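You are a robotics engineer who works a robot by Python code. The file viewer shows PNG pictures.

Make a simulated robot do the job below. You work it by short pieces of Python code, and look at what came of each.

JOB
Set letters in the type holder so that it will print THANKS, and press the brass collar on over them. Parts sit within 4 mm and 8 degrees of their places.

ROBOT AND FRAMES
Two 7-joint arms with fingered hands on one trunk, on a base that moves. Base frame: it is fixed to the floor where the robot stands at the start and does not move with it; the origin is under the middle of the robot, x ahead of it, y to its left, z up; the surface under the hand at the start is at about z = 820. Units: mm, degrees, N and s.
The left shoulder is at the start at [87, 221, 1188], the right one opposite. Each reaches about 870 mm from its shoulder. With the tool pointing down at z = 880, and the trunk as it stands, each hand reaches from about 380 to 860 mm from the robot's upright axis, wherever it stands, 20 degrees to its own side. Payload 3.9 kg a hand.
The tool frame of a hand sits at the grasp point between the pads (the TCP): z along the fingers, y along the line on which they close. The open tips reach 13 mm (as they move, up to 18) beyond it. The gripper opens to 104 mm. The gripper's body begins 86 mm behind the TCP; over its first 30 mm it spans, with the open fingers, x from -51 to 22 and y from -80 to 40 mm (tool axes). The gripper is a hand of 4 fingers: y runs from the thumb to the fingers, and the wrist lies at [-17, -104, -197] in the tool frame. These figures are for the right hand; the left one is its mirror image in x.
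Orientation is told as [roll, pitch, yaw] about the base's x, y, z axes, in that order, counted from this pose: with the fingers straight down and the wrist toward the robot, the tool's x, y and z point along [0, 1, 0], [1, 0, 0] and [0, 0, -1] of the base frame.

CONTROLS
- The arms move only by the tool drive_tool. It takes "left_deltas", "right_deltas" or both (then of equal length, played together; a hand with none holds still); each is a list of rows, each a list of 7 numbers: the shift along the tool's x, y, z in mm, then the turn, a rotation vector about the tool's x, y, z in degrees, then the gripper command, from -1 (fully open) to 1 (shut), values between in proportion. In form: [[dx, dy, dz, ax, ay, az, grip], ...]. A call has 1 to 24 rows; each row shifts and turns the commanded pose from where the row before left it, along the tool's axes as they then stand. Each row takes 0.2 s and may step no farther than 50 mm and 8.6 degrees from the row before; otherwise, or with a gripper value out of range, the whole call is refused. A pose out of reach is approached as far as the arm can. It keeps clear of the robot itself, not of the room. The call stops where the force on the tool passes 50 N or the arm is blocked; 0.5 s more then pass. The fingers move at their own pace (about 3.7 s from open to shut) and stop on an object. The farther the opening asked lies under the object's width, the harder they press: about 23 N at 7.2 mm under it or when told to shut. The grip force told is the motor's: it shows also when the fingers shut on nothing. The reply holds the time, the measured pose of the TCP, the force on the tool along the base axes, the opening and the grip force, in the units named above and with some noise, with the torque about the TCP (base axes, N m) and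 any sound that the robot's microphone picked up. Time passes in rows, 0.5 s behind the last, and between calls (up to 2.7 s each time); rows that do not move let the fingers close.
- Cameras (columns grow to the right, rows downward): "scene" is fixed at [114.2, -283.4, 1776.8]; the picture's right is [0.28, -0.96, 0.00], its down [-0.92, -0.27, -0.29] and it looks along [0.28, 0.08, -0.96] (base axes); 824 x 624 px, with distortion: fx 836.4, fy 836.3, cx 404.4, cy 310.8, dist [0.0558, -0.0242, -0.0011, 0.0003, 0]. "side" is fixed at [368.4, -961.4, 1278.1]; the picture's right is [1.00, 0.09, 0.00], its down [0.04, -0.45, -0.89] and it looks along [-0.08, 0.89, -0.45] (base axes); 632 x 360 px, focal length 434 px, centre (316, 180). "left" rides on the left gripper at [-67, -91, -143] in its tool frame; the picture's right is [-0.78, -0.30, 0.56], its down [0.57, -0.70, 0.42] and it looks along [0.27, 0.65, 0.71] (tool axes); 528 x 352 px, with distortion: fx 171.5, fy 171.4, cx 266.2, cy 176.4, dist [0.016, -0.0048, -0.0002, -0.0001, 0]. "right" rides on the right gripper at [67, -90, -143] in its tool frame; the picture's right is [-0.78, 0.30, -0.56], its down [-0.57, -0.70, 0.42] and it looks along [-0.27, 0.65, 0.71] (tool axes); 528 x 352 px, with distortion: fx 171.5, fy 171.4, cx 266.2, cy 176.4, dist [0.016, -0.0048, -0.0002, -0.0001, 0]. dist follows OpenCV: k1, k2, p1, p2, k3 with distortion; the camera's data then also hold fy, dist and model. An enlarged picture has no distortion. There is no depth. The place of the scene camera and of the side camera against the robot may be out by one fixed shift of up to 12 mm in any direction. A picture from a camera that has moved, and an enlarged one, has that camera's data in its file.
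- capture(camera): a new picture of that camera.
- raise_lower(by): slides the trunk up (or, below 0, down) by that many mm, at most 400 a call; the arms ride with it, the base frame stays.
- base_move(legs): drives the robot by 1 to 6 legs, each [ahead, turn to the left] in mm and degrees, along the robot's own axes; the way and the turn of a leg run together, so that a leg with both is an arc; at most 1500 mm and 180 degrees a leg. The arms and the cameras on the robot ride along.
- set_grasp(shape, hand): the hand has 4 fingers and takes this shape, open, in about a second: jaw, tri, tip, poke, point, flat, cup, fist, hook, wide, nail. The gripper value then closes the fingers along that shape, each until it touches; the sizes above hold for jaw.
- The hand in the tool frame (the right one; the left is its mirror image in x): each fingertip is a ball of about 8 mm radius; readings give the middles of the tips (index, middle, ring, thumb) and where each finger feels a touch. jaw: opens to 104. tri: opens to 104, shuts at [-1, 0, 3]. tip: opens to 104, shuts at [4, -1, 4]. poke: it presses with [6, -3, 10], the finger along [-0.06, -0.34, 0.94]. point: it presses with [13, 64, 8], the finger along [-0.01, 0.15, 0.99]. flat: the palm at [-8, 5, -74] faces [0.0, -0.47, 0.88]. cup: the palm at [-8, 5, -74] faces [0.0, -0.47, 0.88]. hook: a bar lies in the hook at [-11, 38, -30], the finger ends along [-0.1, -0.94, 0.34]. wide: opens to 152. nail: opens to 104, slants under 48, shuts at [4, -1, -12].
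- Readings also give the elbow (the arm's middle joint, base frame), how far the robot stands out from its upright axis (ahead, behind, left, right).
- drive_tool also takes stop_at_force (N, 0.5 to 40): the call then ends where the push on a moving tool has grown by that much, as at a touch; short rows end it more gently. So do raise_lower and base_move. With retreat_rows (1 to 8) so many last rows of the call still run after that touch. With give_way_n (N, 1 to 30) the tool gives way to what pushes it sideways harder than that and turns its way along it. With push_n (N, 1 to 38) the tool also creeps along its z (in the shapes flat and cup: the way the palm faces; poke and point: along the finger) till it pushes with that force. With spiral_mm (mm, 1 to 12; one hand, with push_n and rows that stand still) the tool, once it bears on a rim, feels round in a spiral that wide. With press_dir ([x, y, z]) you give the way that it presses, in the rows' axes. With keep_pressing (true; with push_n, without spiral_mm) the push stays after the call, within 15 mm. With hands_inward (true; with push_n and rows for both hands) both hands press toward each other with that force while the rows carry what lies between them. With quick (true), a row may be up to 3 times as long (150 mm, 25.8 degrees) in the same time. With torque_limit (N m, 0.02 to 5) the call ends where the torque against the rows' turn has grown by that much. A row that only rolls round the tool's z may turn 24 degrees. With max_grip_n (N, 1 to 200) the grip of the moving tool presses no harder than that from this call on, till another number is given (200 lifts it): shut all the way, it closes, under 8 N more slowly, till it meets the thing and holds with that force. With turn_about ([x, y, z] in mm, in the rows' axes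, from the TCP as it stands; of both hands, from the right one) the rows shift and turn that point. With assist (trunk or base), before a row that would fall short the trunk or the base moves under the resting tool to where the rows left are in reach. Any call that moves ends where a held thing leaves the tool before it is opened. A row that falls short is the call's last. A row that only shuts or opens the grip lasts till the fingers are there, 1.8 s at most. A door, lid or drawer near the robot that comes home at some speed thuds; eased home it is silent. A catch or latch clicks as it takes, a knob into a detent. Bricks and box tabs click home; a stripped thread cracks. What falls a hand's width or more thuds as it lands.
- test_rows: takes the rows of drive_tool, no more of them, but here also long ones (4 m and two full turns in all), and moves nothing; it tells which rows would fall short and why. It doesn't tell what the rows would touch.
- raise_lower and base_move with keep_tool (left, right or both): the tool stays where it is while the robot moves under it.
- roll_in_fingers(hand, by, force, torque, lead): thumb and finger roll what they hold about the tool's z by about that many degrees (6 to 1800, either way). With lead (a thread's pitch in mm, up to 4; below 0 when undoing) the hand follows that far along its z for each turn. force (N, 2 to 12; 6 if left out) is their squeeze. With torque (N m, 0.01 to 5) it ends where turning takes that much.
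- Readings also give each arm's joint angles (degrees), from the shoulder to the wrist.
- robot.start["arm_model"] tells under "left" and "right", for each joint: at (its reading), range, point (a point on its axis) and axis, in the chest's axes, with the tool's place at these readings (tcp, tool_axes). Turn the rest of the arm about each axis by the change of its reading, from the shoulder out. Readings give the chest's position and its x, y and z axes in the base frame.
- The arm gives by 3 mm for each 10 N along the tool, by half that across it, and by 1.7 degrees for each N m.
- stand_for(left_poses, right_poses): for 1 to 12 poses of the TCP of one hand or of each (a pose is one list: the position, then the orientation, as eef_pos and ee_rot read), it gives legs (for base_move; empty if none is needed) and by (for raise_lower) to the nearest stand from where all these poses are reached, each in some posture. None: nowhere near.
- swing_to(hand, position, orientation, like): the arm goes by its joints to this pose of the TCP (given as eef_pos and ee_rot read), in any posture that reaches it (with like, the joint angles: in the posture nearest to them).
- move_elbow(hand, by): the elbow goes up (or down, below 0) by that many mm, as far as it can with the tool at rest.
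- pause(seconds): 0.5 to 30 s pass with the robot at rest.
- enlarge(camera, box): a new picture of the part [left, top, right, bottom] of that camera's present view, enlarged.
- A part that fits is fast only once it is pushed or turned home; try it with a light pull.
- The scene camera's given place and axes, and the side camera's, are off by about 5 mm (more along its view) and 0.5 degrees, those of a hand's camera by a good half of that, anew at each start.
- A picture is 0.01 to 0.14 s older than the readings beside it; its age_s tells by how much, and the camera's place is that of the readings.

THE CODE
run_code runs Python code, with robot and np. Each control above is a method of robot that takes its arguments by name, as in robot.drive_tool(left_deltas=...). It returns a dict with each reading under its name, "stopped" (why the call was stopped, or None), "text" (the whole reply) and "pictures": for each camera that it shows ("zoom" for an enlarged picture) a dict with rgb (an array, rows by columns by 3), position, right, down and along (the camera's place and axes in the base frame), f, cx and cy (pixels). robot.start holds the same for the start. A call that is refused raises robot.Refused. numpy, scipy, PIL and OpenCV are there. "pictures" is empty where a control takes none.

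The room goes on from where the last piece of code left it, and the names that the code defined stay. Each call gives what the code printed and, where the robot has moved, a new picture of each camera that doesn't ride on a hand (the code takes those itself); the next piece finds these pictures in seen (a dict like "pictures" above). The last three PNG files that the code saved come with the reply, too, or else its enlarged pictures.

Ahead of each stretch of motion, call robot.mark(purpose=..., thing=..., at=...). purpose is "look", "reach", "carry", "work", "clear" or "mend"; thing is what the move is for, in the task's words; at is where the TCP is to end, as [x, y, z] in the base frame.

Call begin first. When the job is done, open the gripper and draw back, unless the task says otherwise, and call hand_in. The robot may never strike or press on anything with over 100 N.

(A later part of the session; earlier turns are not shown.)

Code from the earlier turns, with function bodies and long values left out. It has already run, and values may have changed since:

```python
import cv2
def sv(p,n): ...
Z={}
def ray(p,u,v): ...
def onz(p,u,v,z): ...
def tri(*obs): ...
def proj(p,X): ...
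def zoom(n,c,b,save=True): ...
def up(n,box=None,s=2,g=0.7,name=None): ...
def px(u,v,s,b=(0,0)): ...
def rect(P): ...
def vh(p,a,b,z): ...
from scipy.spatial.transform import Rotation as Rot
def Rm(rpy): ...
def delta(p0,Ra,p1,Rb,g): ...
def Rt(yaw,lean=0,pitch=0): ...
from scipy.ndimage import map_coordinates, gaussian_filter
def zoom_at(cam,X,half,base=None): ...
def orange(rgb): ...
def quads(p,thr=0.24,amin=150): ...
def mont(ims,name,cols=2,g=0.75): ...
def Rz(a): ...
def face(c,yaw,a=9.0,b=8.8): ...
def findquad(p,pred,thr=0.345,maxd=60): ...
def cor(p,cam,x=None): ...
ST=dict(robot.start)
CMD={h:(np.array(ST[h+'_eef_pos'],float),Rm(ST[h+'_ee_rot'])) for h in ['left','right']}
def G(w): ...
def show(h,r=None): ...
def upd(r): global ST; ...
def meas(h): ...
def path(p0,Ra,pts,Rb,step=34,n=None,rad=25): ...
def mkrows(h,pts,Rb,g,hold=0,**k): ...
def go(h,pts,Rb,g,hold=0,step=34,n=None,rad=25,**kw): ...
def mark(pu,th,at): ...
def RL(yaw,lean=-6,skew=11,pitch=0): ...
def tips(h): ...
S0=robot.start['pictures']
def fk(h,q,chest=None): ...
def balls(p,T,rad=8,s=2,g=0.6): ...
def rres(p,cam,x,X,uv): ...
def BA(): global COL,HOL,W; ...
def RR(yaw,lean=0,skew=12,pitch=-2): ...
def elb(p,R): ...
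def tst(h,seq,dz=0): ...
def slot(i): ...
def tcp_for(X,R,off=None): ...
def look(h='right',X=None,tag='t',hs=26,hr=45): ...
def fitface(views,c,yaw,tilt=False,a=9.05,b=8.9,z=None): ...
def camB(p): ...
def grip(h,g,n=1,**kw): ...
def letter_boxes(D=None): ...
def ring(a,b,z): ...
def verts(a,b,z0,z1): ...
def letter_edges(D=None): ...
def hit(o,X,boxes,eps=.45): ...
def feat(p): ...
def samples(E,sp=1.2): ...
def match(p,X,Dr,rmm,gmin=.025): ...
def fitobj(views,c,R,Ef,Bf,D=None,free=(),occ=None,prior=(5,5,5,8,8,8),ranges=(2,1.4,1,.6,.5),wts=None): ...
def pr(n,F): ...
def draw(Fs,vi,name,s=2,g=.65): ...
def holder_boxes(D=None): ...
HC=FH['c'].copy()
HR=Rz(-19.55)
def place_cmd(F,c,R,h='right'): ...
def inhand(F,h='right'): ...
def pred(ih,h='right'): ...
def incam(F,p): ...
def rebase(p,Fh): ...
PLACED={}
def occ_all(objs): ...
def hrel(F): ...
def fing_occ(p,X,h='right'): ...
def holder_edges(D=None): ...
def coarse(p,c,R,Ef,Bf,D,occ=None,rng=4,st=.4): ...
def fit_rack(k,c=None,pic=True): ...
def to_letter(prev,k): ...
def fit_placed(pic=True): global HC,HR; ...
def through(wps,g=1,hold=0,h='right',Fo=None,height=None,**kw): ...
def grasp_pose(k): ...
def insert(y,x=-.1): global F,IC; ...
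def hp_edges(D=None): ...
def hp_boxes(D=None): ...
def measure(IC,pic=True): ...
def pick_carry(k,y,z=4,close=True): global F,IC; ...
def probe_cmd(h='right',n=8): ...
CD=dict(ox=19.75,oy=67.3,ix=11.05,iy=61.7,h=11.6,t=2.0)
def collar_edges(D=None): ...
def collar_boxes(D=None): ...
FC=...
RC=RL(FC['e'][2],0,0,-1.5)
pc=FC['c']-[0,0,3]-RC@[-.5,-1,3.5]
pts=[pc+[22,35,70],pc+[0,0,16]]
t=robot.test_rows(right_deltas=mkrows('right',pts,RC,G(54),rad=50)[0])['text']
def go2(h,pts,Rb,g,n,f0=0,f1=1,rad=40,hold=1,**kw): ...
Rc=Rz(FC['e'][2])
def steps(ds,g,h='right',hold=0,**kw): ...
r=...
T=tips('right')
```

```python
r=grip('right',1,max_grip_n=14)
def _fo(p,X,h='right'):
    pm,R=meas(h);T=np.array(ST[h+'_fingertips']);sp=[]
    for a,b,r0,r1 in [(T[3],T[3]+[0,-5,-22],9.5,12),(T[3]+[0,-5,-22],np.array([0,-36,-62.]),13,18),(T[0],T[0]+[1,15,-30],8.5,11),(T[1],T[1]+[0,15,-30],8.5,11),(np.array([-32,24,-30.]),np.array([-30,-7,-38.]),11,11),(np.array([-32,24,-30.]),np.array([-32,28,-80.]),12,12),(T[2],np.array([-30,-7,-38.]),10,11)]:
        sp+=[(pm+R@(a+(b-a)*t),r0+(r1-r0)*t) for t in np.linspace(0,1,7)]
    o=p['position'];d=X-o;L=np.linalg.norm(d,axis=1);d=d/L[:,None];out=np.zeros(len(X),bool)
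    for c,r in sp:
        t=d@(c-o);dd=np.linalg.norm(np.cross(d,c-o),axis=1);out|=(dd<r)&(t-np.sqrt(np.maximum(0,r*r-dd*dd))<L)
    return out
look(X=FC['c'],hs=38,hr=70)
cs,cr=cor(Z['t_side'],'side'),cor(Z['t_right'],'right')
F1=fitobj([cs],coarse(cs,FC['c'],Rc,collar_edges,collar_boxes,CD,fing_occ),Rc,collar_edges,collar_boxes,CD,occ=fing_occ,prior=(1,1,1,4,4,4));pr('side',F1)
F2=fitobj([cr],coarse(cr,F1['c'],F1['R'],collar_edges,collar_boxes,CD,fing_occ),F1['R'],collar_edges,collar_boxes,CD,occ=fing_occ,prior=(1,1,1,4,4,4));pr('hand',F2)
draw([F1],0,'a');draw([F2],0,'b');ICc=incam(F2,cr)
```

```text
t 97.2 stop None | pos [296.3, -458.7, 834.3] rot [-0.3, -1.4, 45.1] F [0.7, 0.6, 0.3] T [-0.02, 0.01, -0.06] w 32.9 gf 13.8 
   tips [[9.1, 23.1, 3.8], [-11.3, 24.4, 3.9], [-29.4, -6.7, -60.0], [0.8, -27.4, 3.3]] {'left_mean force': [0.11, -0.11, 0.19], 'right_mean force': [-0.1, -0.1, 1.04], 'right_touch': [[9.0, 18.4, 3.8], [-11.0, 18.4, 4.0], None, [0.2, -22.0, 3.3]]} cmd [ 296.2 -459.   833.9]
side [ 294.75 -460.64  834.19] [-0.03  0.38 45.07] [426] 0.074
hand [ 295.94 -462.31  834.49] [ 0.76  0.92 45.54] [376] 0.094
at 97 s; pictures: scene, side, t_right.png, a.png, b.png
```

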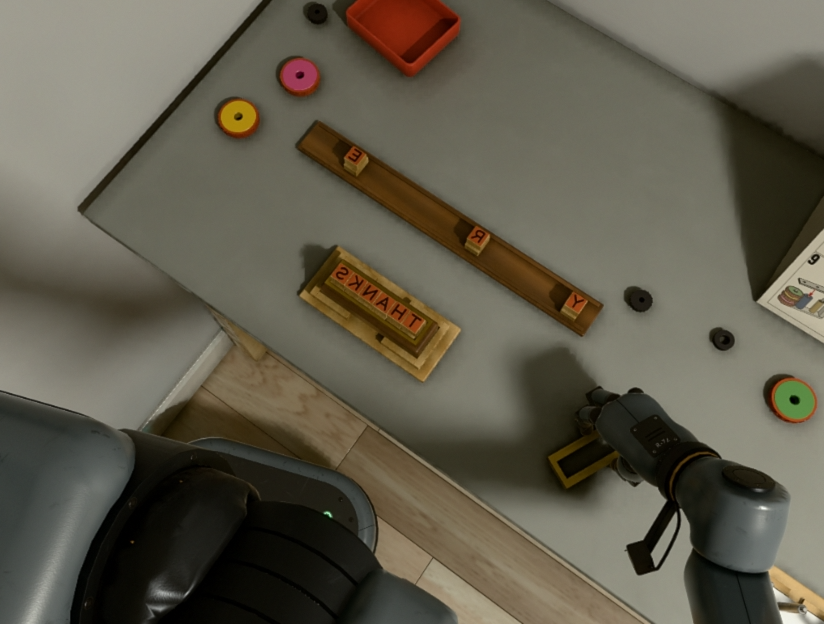

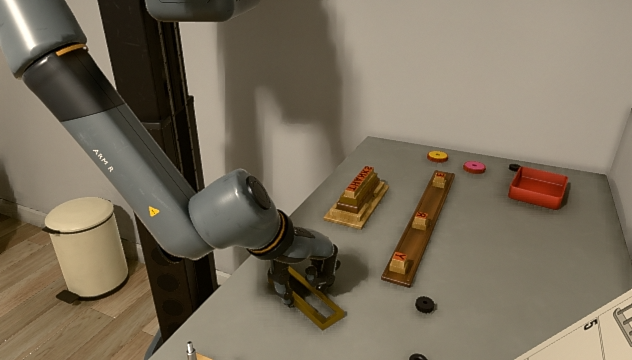

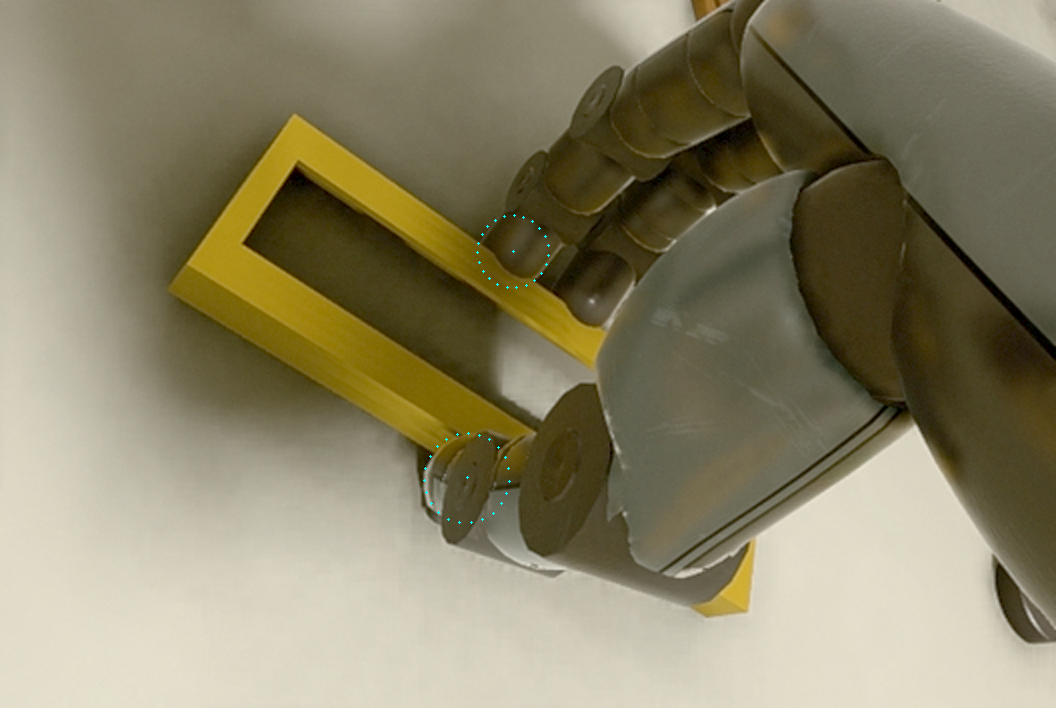

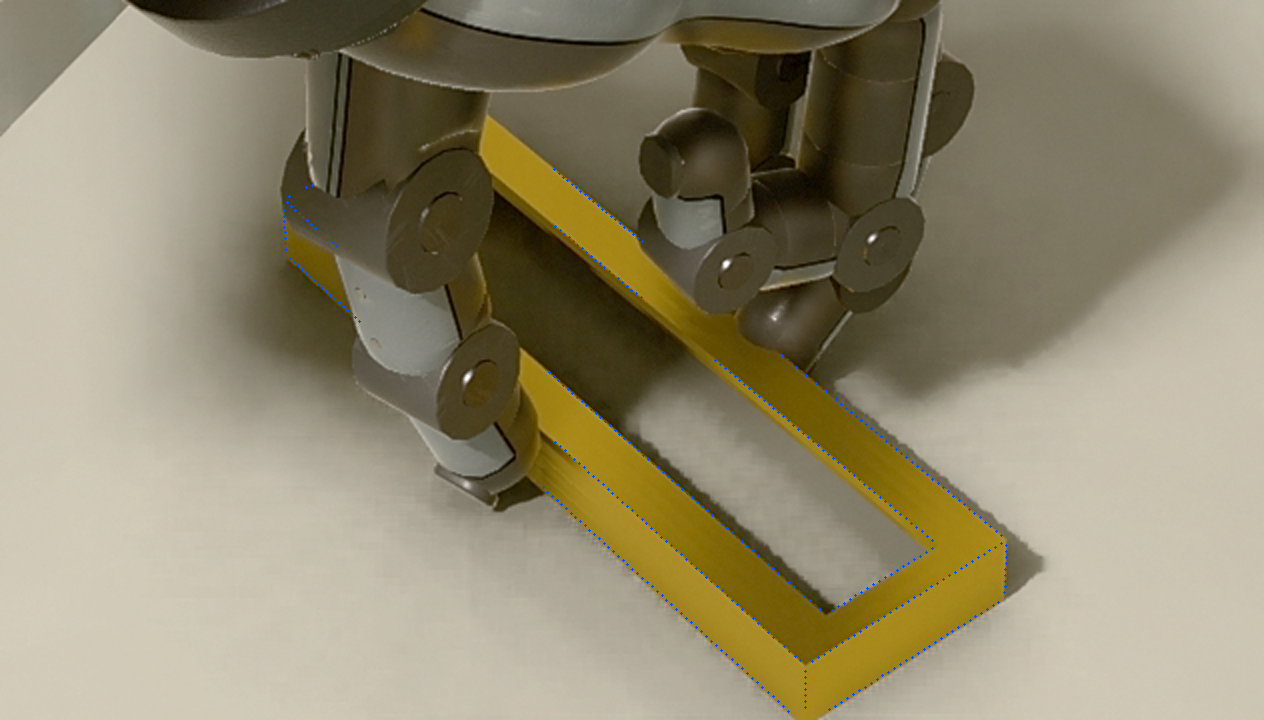

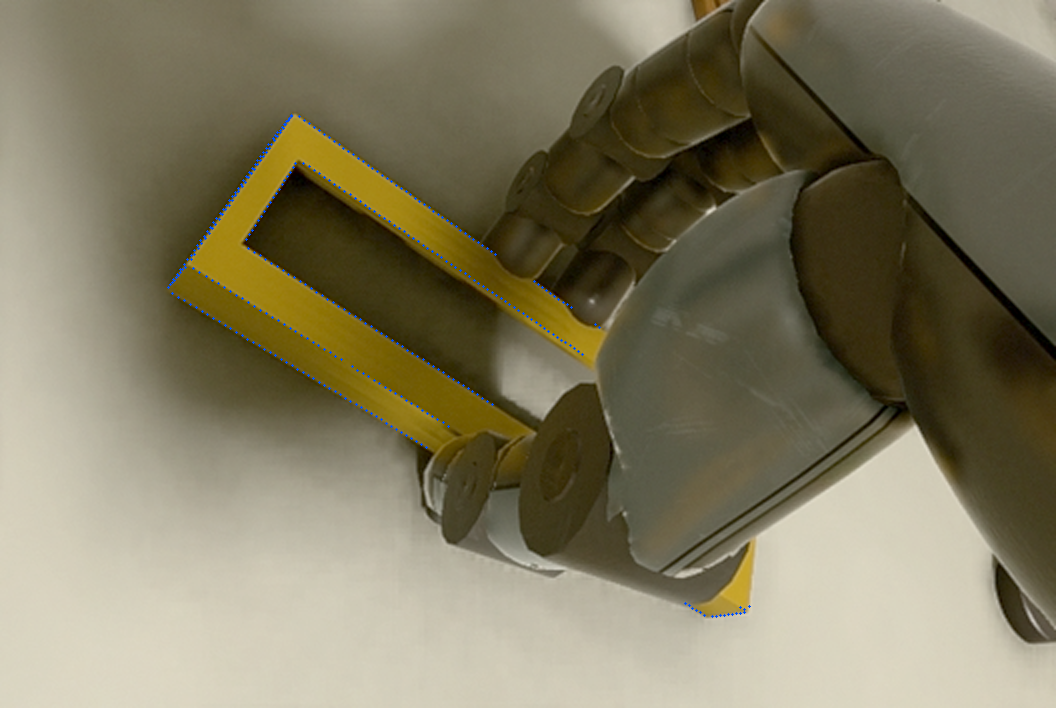

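```python
Fc0=dict(c=F1['c']*[1,1,0]+[0,1,FC['c'][2]+.3],R=Rz(45.1));IH=inhand(Fc0)
pH,RH=place_cmd(Fc0,HC+[0,0,2],HR)
mark('carry','brass collar',pH)
r=steps([[0,0,3],[0,0,9],[0,0,14]],1)
cr=cor(zoom_at('right',pred(IH)[0],70),'right');B=camB(cr);c=cr['position']+B@ICc[0];R=B@ICc[1]
F2=fitobj([cr],coarse(cr,c,R,collar_edges,collar_boxes,CD,fing_occ,rng=2),R,collar_edges,collar_boxes,CD,occ=fing_occ,prior=(1,1,1,4,4,4));pr('hand',F2);print('slip',F2['c']-c,Rot.from_matrix(R.T@F2['R']).as_rotvec(degrees=True));draw([F2],0,'b');ICc=incam(F2,cr)
Z['e']=zoom_at('side',c,38,cor(S0['side'],'side'));up('e')
```

```text
t 98.2 stop None | pos [295.6, -458.5, 848.3] rot [-0.3, -1.4, 45.1] F [0.4, -0.6, -1.3] T [-0.02, 0.02, 0.02] w 32.5 gf 13.9 
   tips [[9.1, 23.1, 3.8], [-11.3, 24.4, 3.9], [-29.7, -6.0, -63.1], [-0.5, -28.3, 2.9]] {'right_touch': [[9.2, 18.2, 3.7], [-11.3, 17.9, 4.3], None, [0.4, -22.5, 3.0]]} cmd [ 296.2 -459.   847.9]
hand [ 297.6  -462.72  849.64] [-0.1   0.94 45.4 ] [372] 0.084
slip [-0.01  0.11 -0.24] [-0.73  0.04 -0.07]
at 98 s; pictures: scene, side, b.png, e_u.png
```

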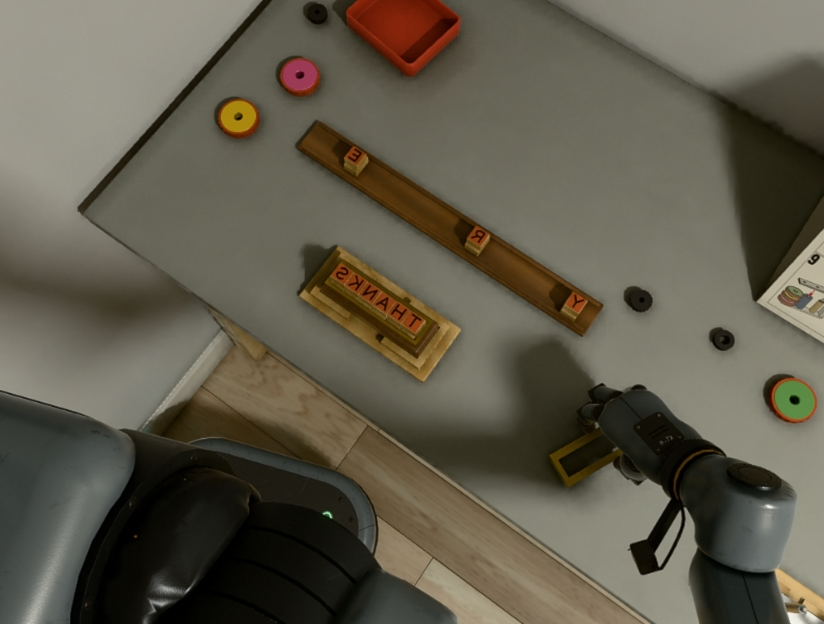

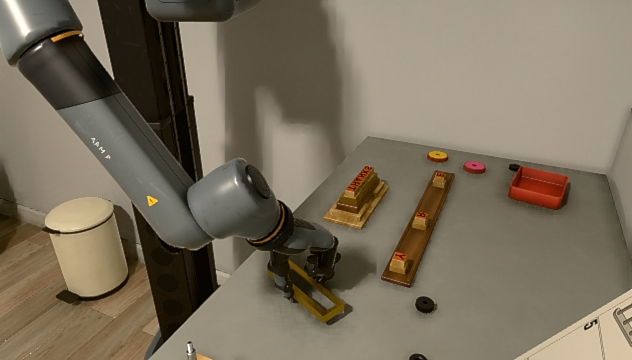

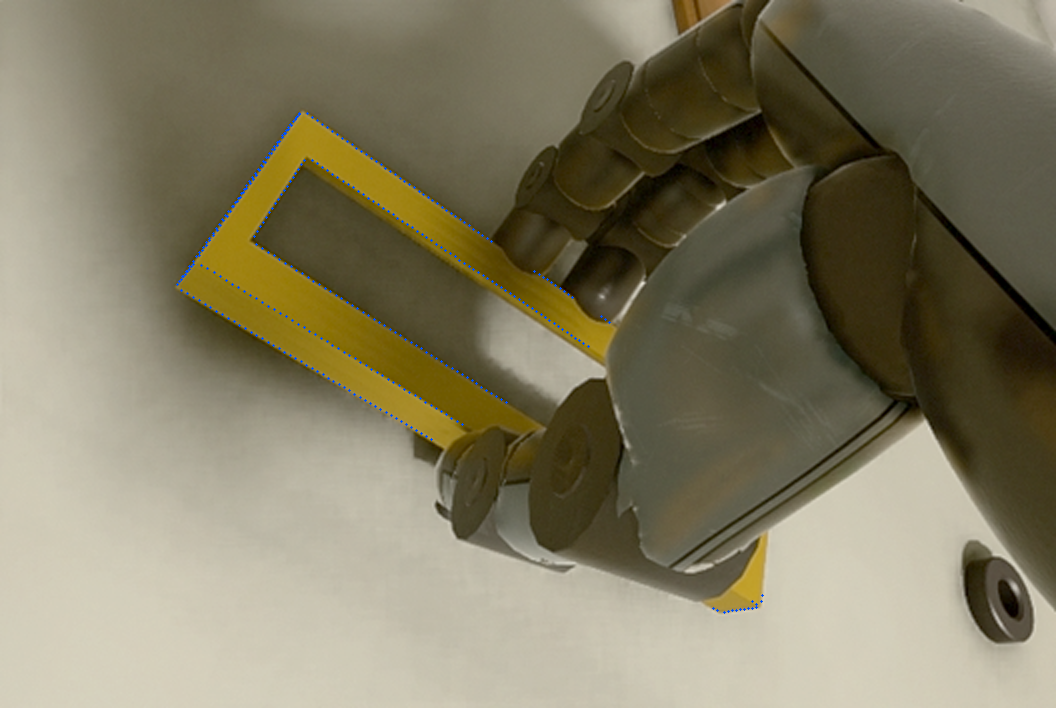

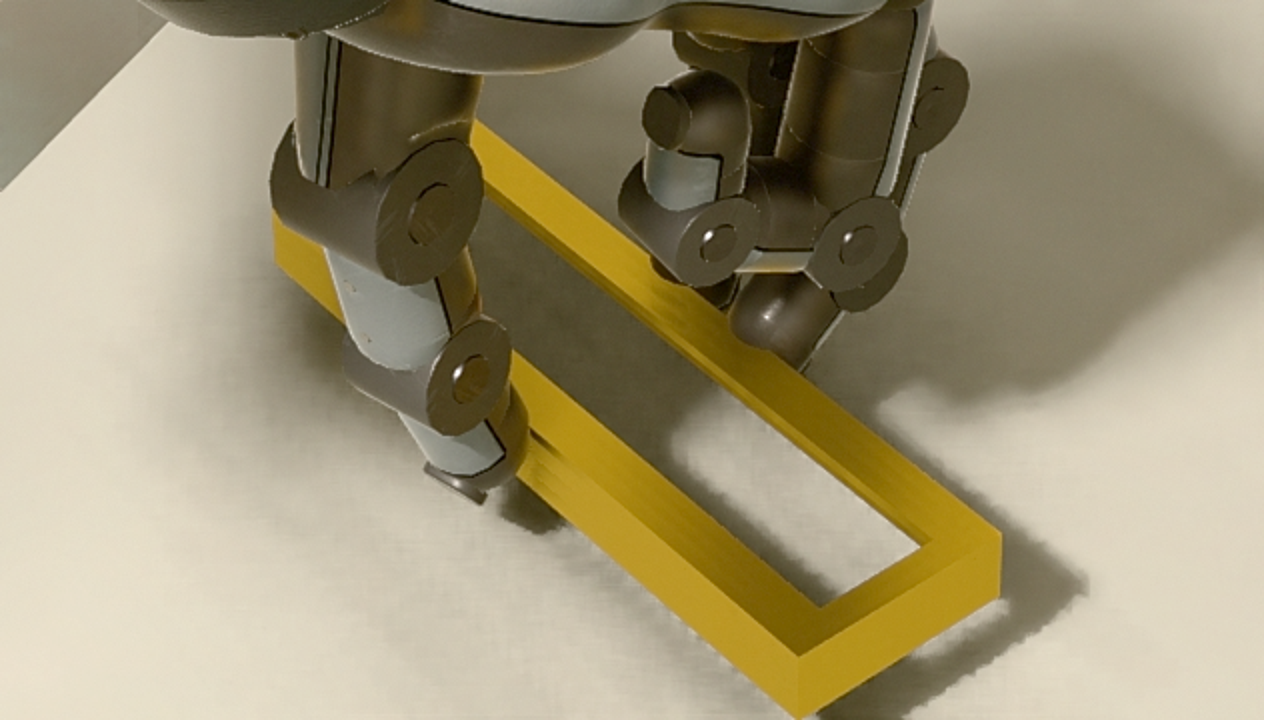

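```python
def measure_c(IC,pic=True,hs=32):
    base=cor(robot.capture(camera='right')['pictures']['right'],'right');B=camB(base);c=base['position']+B@IC[0];R=B@IC[1]
    cs=cor(zoom_at('side',(c+HC)/2-[0,0,4],hs,cor(S0['side'],'side')),'side');cr=cor(zoom_at('right',(c+HC)/2+HR@[0,10,0],68,base),'right');ce=cor(zoom_at('scene',c,52,cor(S0['scene'],'scene')),'scene')
    F2=fitobj([cr],coarse(cr,c,R,collar_edges,collar_boxes,CD,fing_occ,rng=2),R,collar_edges,collar_boxes,CD,occ=fing_occ,prior=(1,1,1,3,3,3),ranges=(1.5,1,.6,.5));print('slip',F2['c']-c,Rot.from_matrix(R.T@F2['R']).as_rotvec(degrees=True))
    def oc(p,X):
        o=fing_occ(p,X)|np.any([hit(Q.T@(p['position']-cc),(X-cc)@Q,letter_boxes(),eps=-.3) for cc,Q in PLACED.values()],axis=0)
        if p is ce:
            im=gaussian_filter(p['rgb'].astype(float),(1.5,1.5,0));m=((im[...,0]-im[...,2])/(im[...,0]+im[...,2]+10)<.16).astype(np.uint8);m=cv2.dilate(cv2.morphologyEx(m,cv2.MORPH_OPEN,np.ones((15,15),np.uint8)),np.ones((13,13),np.uint8))
            q=np.clip(np.round(proj(p,X)).astype(int),0,[m.shape[1]-1,m.shape[0]-1]);o=o|(m[q[:,1],q[:,0]]>0)
        return o
    c,R=F2['c'],F2['R']
    c1=coarse(cs,c,R,collar_edges,collar_boxes,CD,oc,rng=5);c2=coarse(ce,c1,R,collar_edges,collar_boxes,CD,oc,rng=4)
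    c,e=tri((cs,*proj(cs,c1)[0]),(ce,*proj(ce,c2)[0]))
    F=fitobj([cs,ce],c,R,collar_edges,collar_boxes,CD,occ=oc,prior=(2,2,2,1,1,1),ranges=(1.2,.9,.6,.5))
    print('collar top in holder',HR.T@(F['c']-HC),Rot.from_matrix(HR.T@F['R']).as_euler('xyz',degrees=True),F['n'],F['med'],'gap',round(2*e[0],2))
    print('   hand cam',HR.T@(F2['c']-HC),Rot.from_matrix(HR.T@F2['R']).as_euler('xyz',degrees=True))
    if pic: draw([F],0,'a');draw([F2],0,'b');draw([F],1,'c',s=1)
    return F,incam(F2,cr)
p0=CMD['right'][0]
r=go2('right',[[p0[0]+8,p0[1]+20,pH[2]+45],pH+[0,0,45],pH+[0,0,22]],RH,1,20,.12,.8,rad=30,hold=2)
if r: F,ICc=measure_c(ICc)
```

```text
every row is in reach 24.769866845507153 5.927733146877887
t 102.6 stop None | pos [377.2, -164.7, 889.7] rot [0.0, -1.4, -19.3] F [-0.5, 0.7, -0.2] T [0.0, -0.03, -0.02] w 32.5 gf 14.3 
   tips [[9.1, 23.1, 3.8], [-10.5, 22.5, 4.4], [-29.7, -6.0, -63.1], [-0.5, -28.3, 2.9]] {'left_mean force': [0.29, -0.05, 0.06], 'right_mean force': [-0.29, -0.02, -1.29], 'right_touch': [[8.4, 18.2, 4.1], [-11.3, 18.2, 4.6], None, [0.5, -22.2, 2.8]]} cmd [ 376.84 -167.2   892.11]
[-9.9, 42.4, -52.3, 124.8, -22.1, -77.2, 83.2] [39.0, -402.4, 1108.6]
slip [ 0.25 -0.06 -0.63] [-0.55  0.4  -0.34]
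collar top in holder [-1.89 -1.14 22.96] [-0.08  0.42  0.24] [373, 384] 0.113 gap 0.11
   hand cam [-0.92 -1.59 23.49] [-0.37  1.36  0.13]
at 103 s; pictures: scene, side, a.png, b.png, c.png
```

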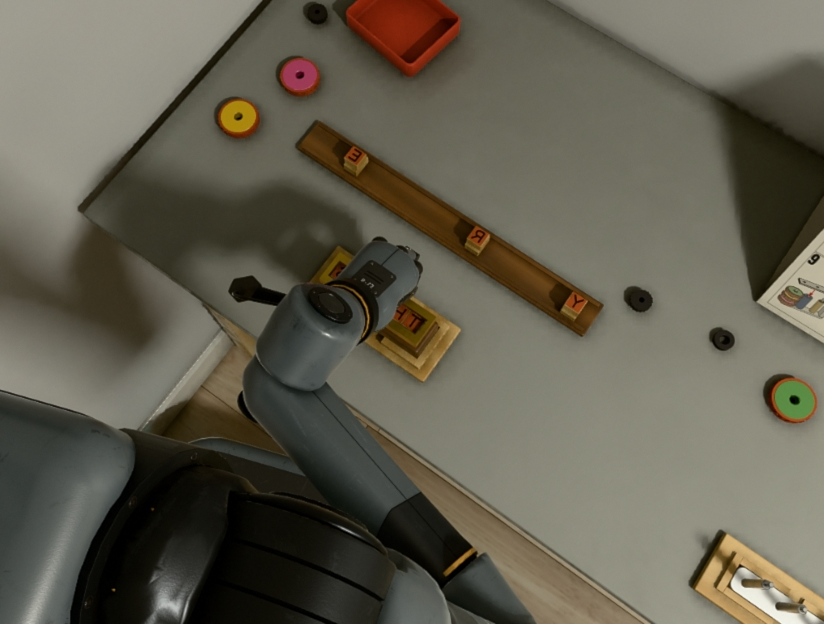

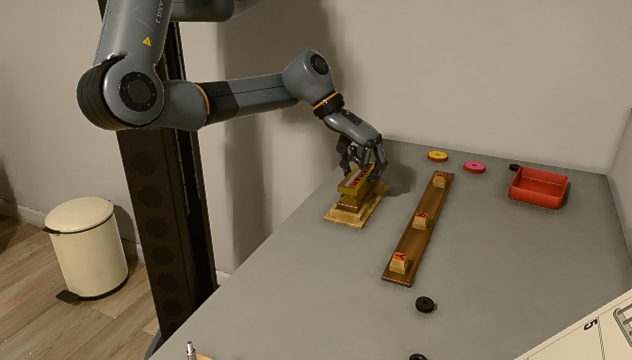

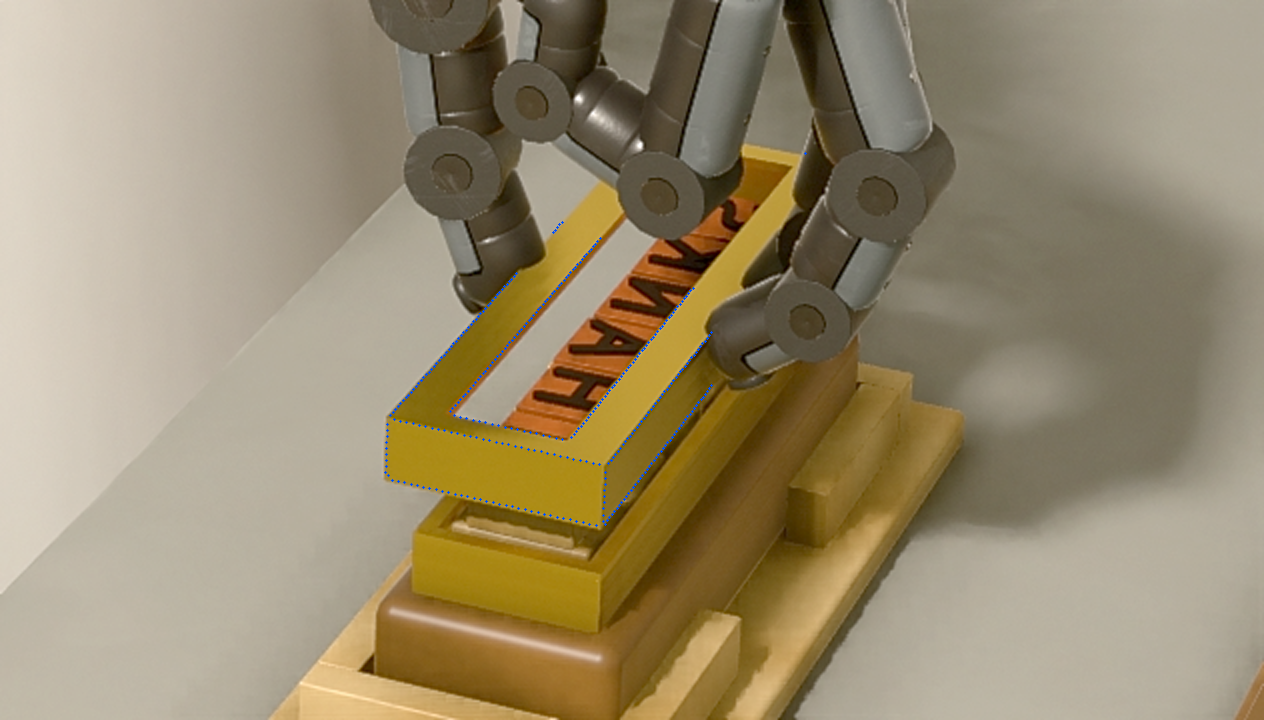

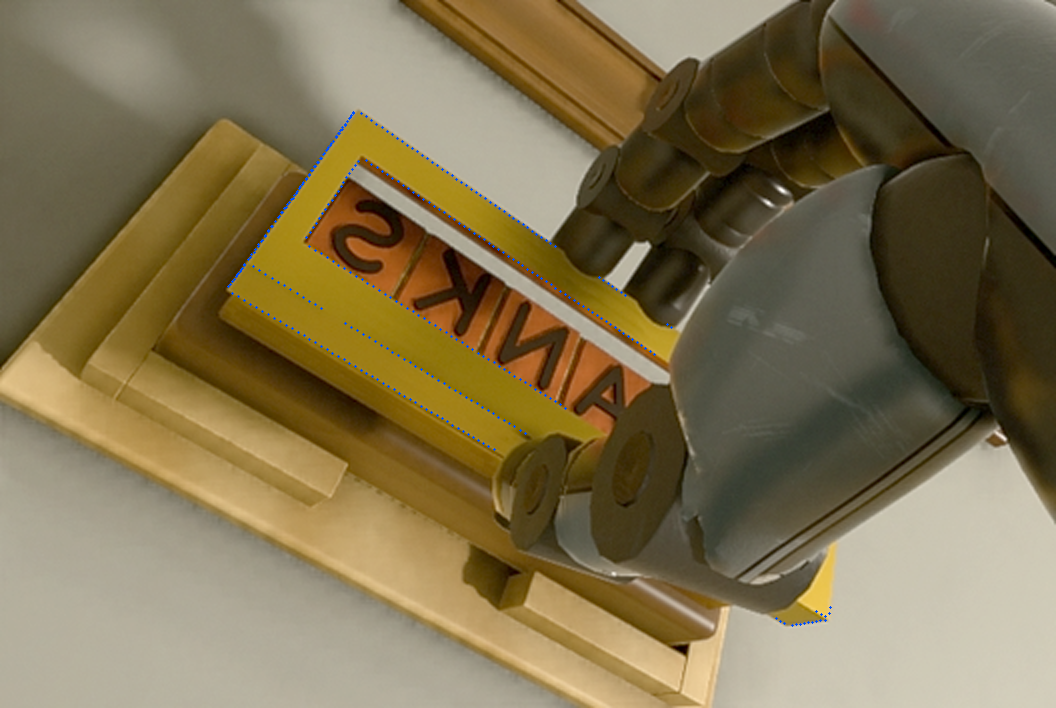

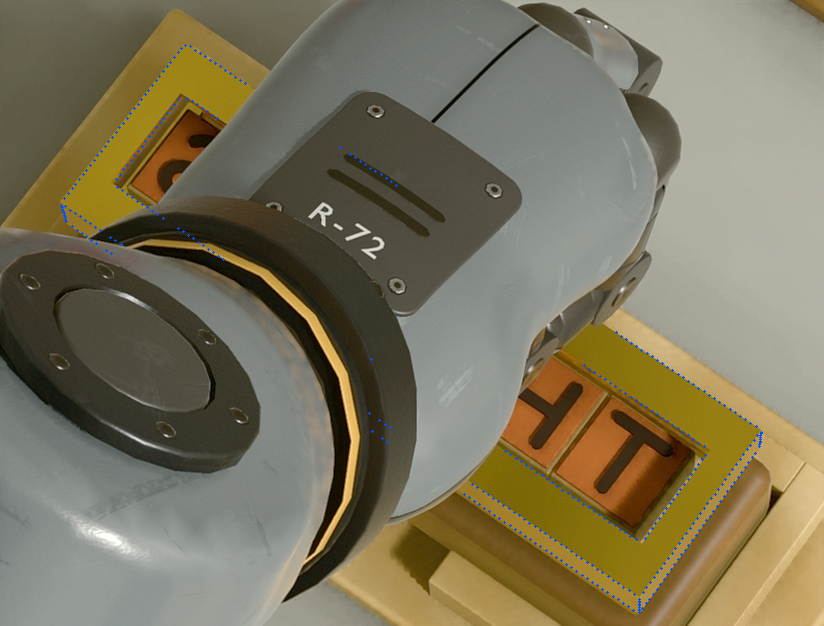

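```python
r=through([(-.6,-.2,21,.5),(0,.2,19,.8),(0,.2,17.3,.8)],height=0,stop_at_force=4)
F,ICc=measure_c(ICc)
```

```text
t 103.7 stop None | pos [379.1, -164.2, 883.9] rot [0.1, -1.8, -19.8] F [-0.3, -0.3, -1.0] T [0.03, 0.0, -0.03] w 32.5 gf 13.9 
   tips [[9.1, 23.1, 3.8], [-10.5, 22.5, 4.4], [-29.7, -6.0, -63.1], [-0.5, -28.3, 2.9]] {'right_touch': [[9.2, 17.8, 3.7], [-10.5, 18.2, 4.5], None, [0.4, -22.3, 2.6]]} cmd [ 379.06 -166.58  886.47]
slip [-0.31  0.06  0.41] [0.22 0.4  0.13]
collar top in holder [-0.41  0.41 16.74] [ 0.17  0.01 -0.28] [373, 386] 0.099 gap 0.0
   hand cam [-0.09  0.94 17.47] [ 0.19  1.39 -0.13]
at 104 s; pictures: scene, side, a.png, b.png, c.png
```

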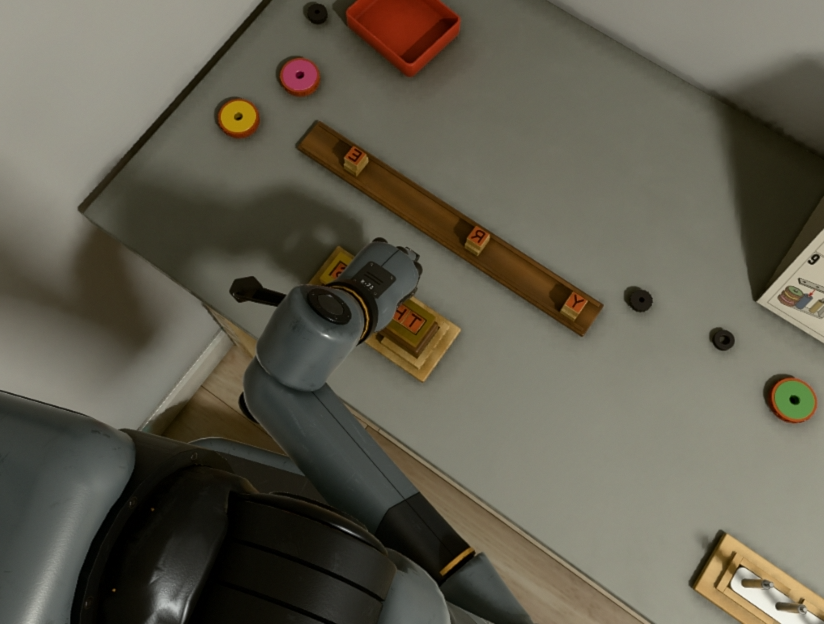

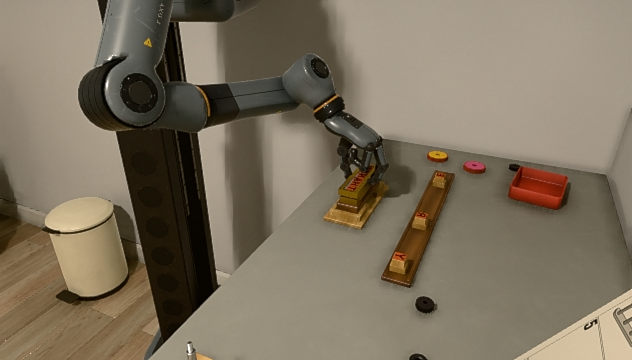

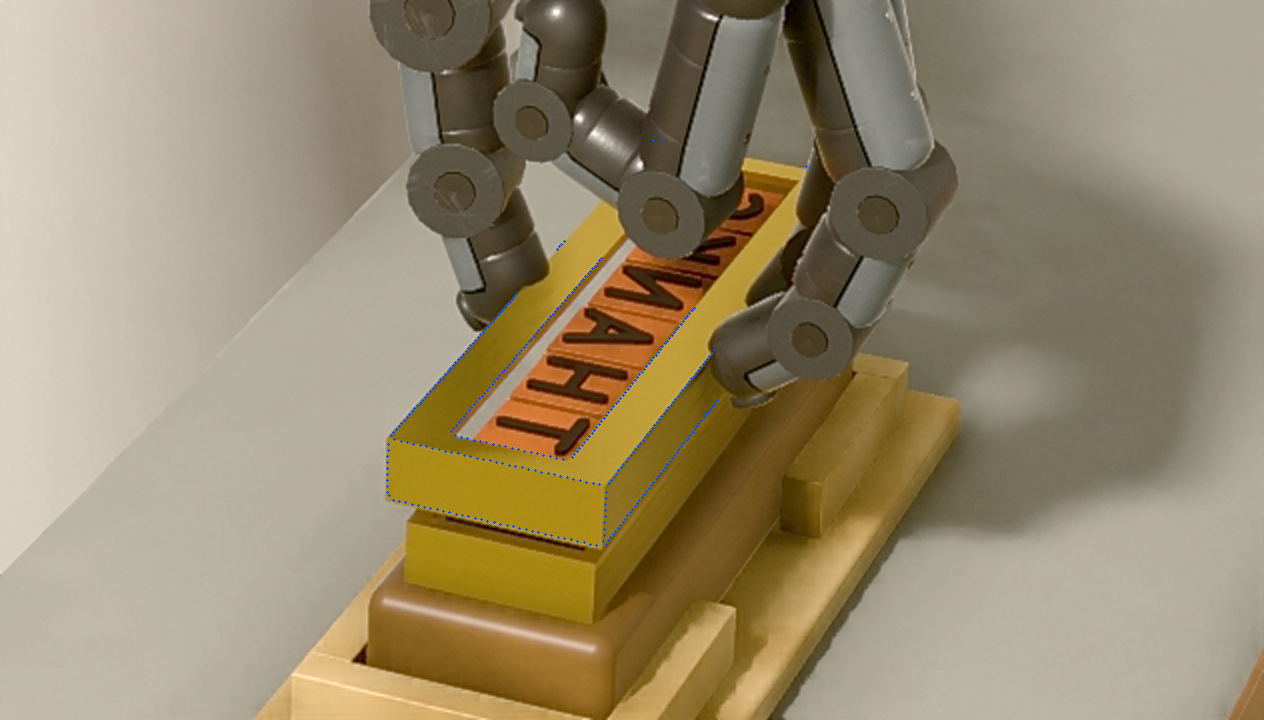

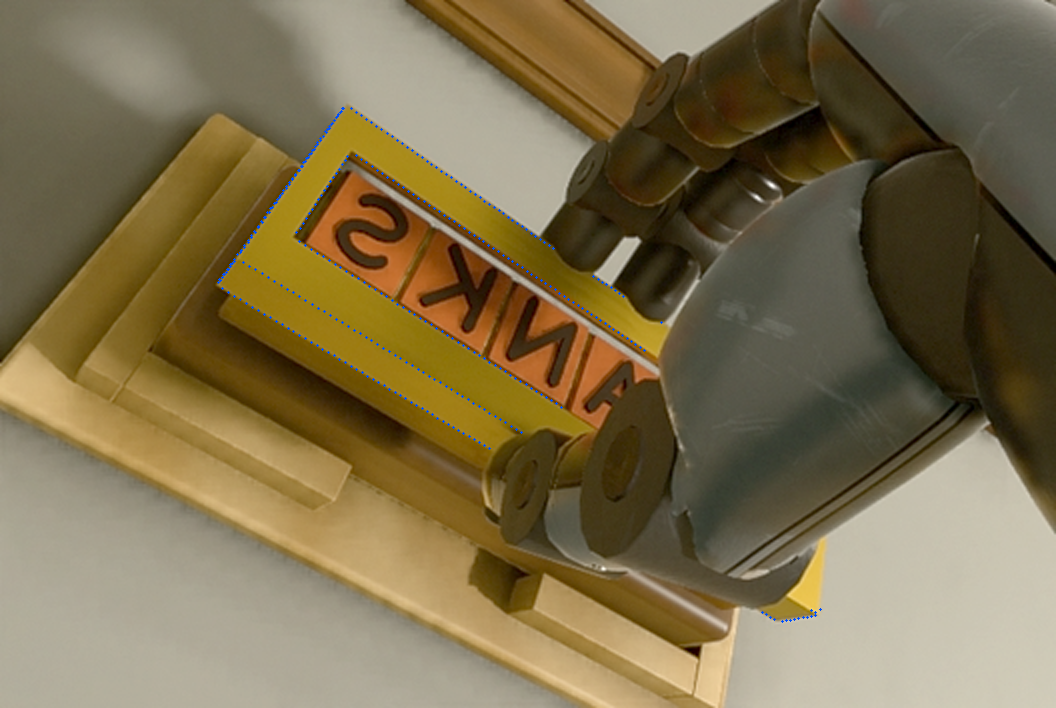

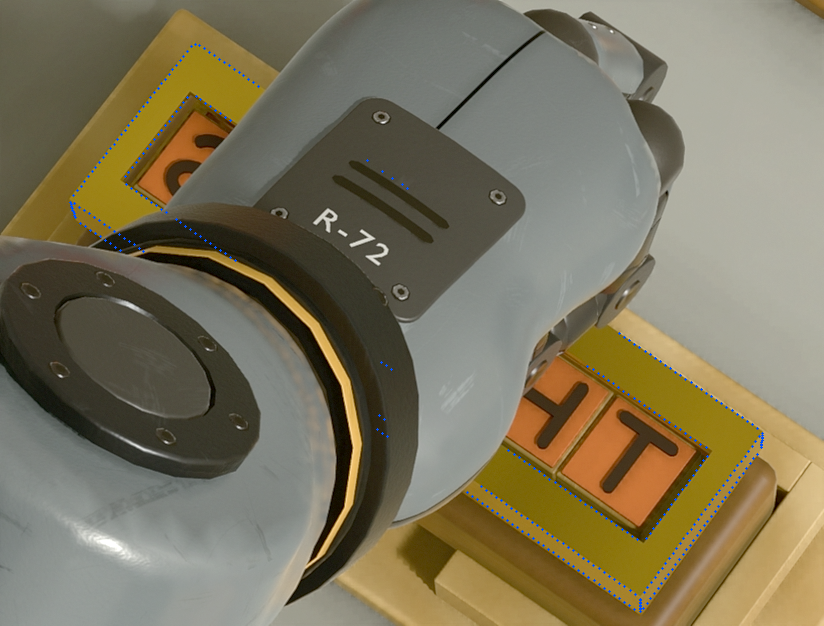

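```python
r=through([(-.1,.2,15.7,.8),(0,.1,14.2),(0,0,12.7),(0,0,11.2),(0,0,9.5),(0,0,7.5),(0,0,5.5),(0,0,3.5),(0,0,2)],height=0,stop_at_force=6)
print(r['text'].split('stands out')[1])
F,ICc=measure_c(ICc)
```

```text
t 105.8 stop None | pos [379.3, -164.6, 870.5] rot [-0.2, -1.9, -19.3] F [-0.2, 0.2, 0.2] T [-0.02, 0.01, -0.01] w 32.7 gf 13.7 
   tips [[9.1, 23.1, 3.8], [-10.5, 22.5, 4.4], [-29.7, -6.0, -63.1], [-0.5, -28.3, 2.9]] {'right_touch': [[9.3, 18.8, 3.9], [-10.7, 17.7, 4.1], None, [0.5, -22.7, 3.6]]} cmd [ 379.31 -167.08  871.74]
: [811.0, 235.0, 290.0, 473.0]
chest position: [0.7, 1.1, 1339.1]
chest axes: [[1.0, 0.0, -0.0001], [0.0, 1.0, 0.0], [0.0001, 0.0, 1.0]]
stops so far: 2
slip [-0.23  0.16  0.06] [ 0.51  0.37 -0.11]
collar top in holder [ 0.38 -0.37  3.37] [ 0.28 -0.12  0.08] [314, 315] 0.114 gap 0.4
   hand cam [0.61 0.32 4.53] [0.18 1.59 0.23]
at 106 s; pictures: scene, side, a.png, b.png, c.png
```

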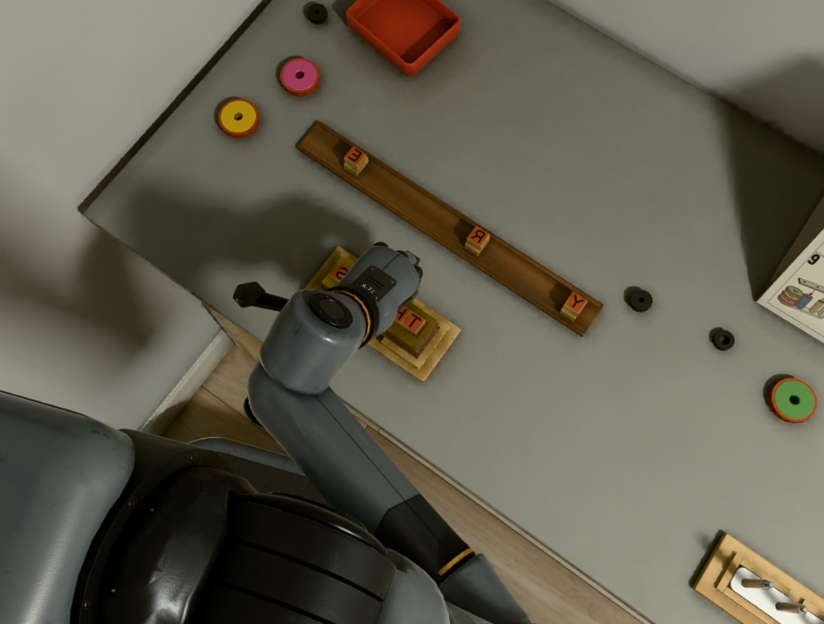

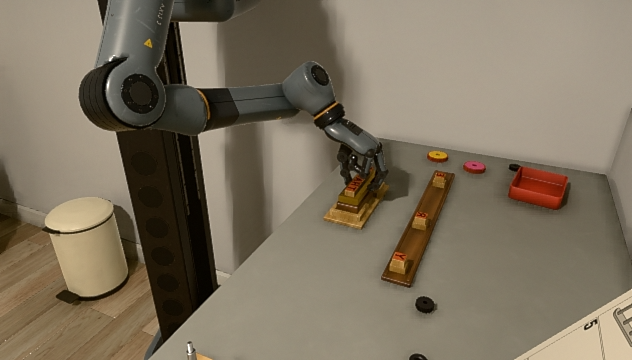

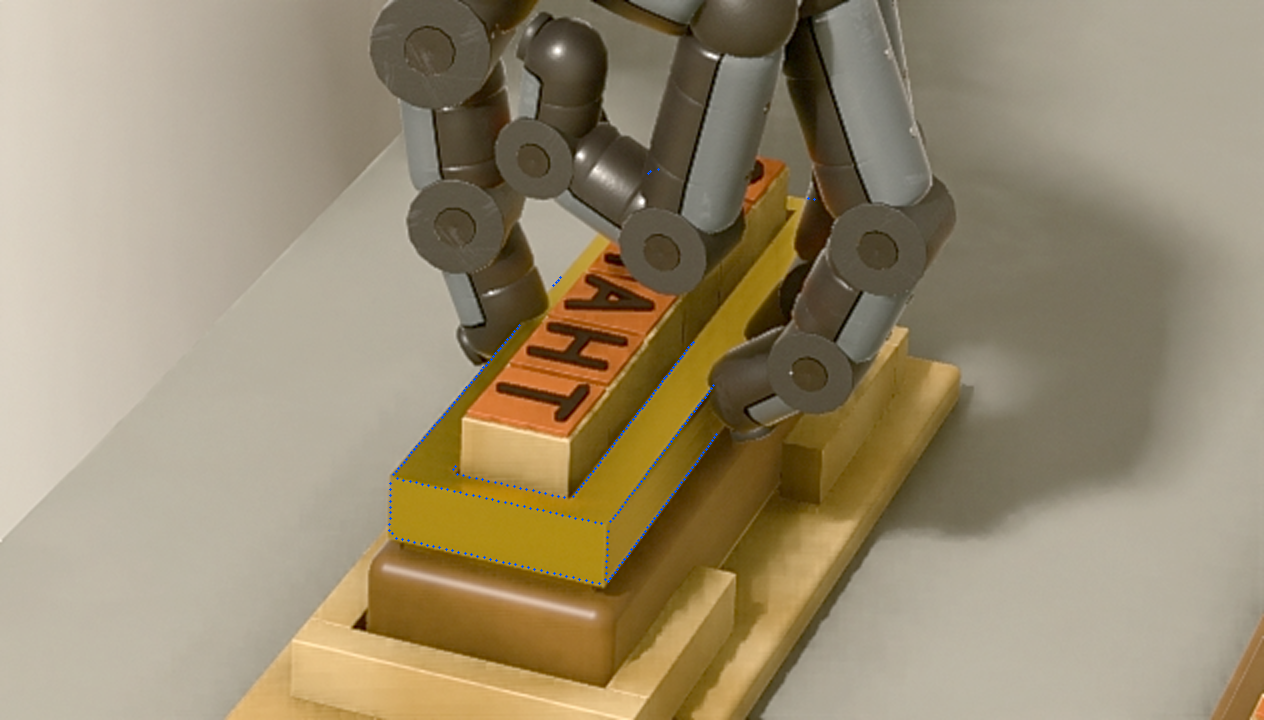

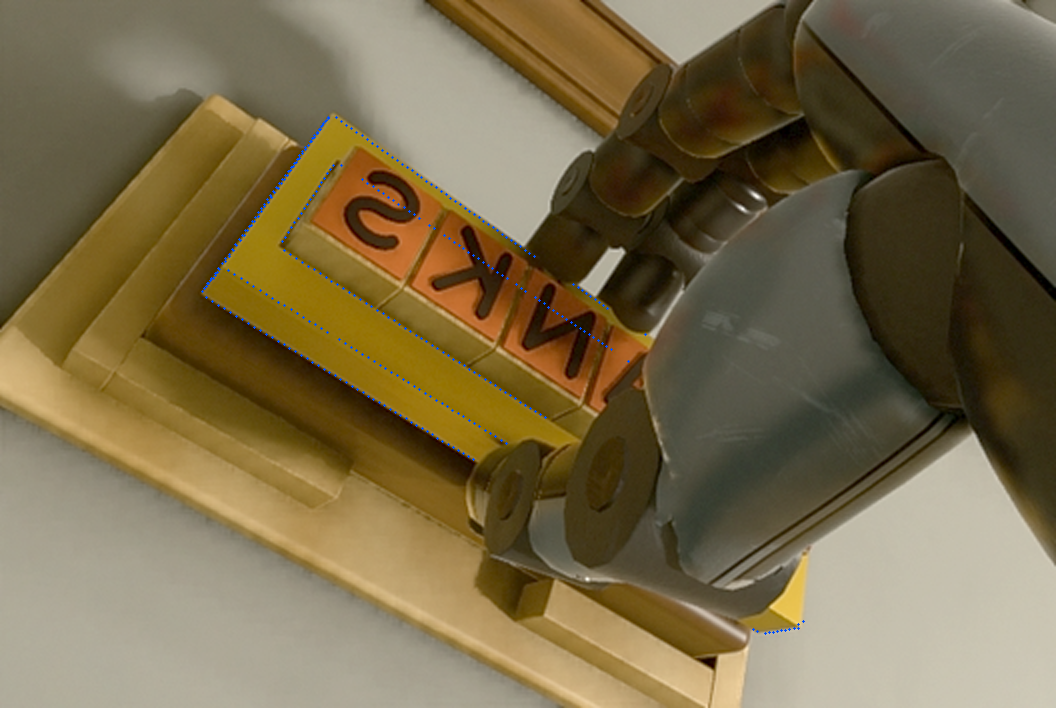

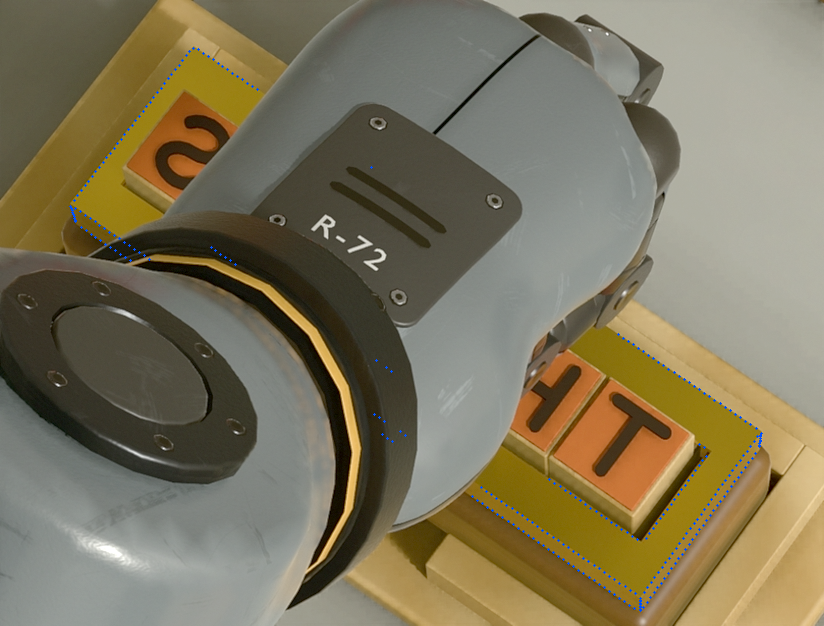

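```python
mark('work','brass collar',CMD['right'][0]-[0,0,2])
r=steps([[0,0,0]]*7,1,push_n=18,max_grip_n=22)
print(r['text'].split('right_eef_pos')[1])
F,ICc=measure_c(ICc)
```

```text
t 107.3 stop None | pos [380.4, -165.2, 869.2] rot [0.1, -2.1, -19.4] F [-4.2, -0.7, 16.5] T [0.01, 0.13, -0.03] w 31.8 gf 22.5 
   tips [[8.7, 22.1, 4.1], [-10.5, 22.5, 4.4], [-29.4, -4.9, -63.0], [-0.5, -28.3, 2.9]] {'left_mean force': [0.03, -0.24, 0.04], 'right_mean force': [-3.18, -0.63, 13.4], 'right_touch': [[8.8, 18.0, 3.9], [-10.3, 18.5, 2.9], None, [0.0, -21.5, 2.7]], 'heard': 'snap'} cmd [ 380.4 -165.2  869.2]
: [380.4, -165.2, 869.2]
right_ee_rot: [0.1, -2.1, -19.4]
right_contact_force: [-4.2, -0.7, 16.5]
right_mean force: [-3.18, -0.63, 13.4]
right_wrist_torque: [0.01, 0.13, -0.03]
right_width: 31.8
right_finger_force: 22.5
right_shape: tri
right_fingertips: [[8.7, 22.1, 4.1], [-10.5, 22.5, 4.4], [-29.4, -4.9, -63.0], [-0.5, -28.3, 2.9]]
right_touch: [[8.8, 18.0, 3.9], [-10.3, 18.5, 2.9], -, [0.0, -21.5, 2.7]]
right_joint angles: [-9.8, 41.1, -52.9, 120.0, -23.9, -73.7, 84.9]
right_elbow: [39.0, -395.3, 1105.6]
right joints allow a turn about the tool's z of: [80.0, -110.0]
trunk travel left (down, up): [-791.0, 149.0]
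robot x, y, heading: [-2.4, -0.7, -0.1]
stands out: [808.0, 235.0, 290.0, 472.0]
chest position: [-1.7, 0.8, 1338.9]
chest axes: [[1.0, -0.0001, 0.0018], [0.0001, 1.0, -0.0003], [-0.0018, 0.0003, 1.0]]
heard: snap
stops so far: 2
slip [-0.41 -0.13  1.1 ] [ 0.07  0.34 -0.09]
collar top in holder [-0.1  -0.06  2.32] [0.41 0.07 0.08] [314, 334] 0.091 gap 0.34
   hand cam [ 0.54 -0.12  2.83] [0.48 1.82 0.25]
at 107 s; pictures: scene, side, a.png, b.png, c.png
```

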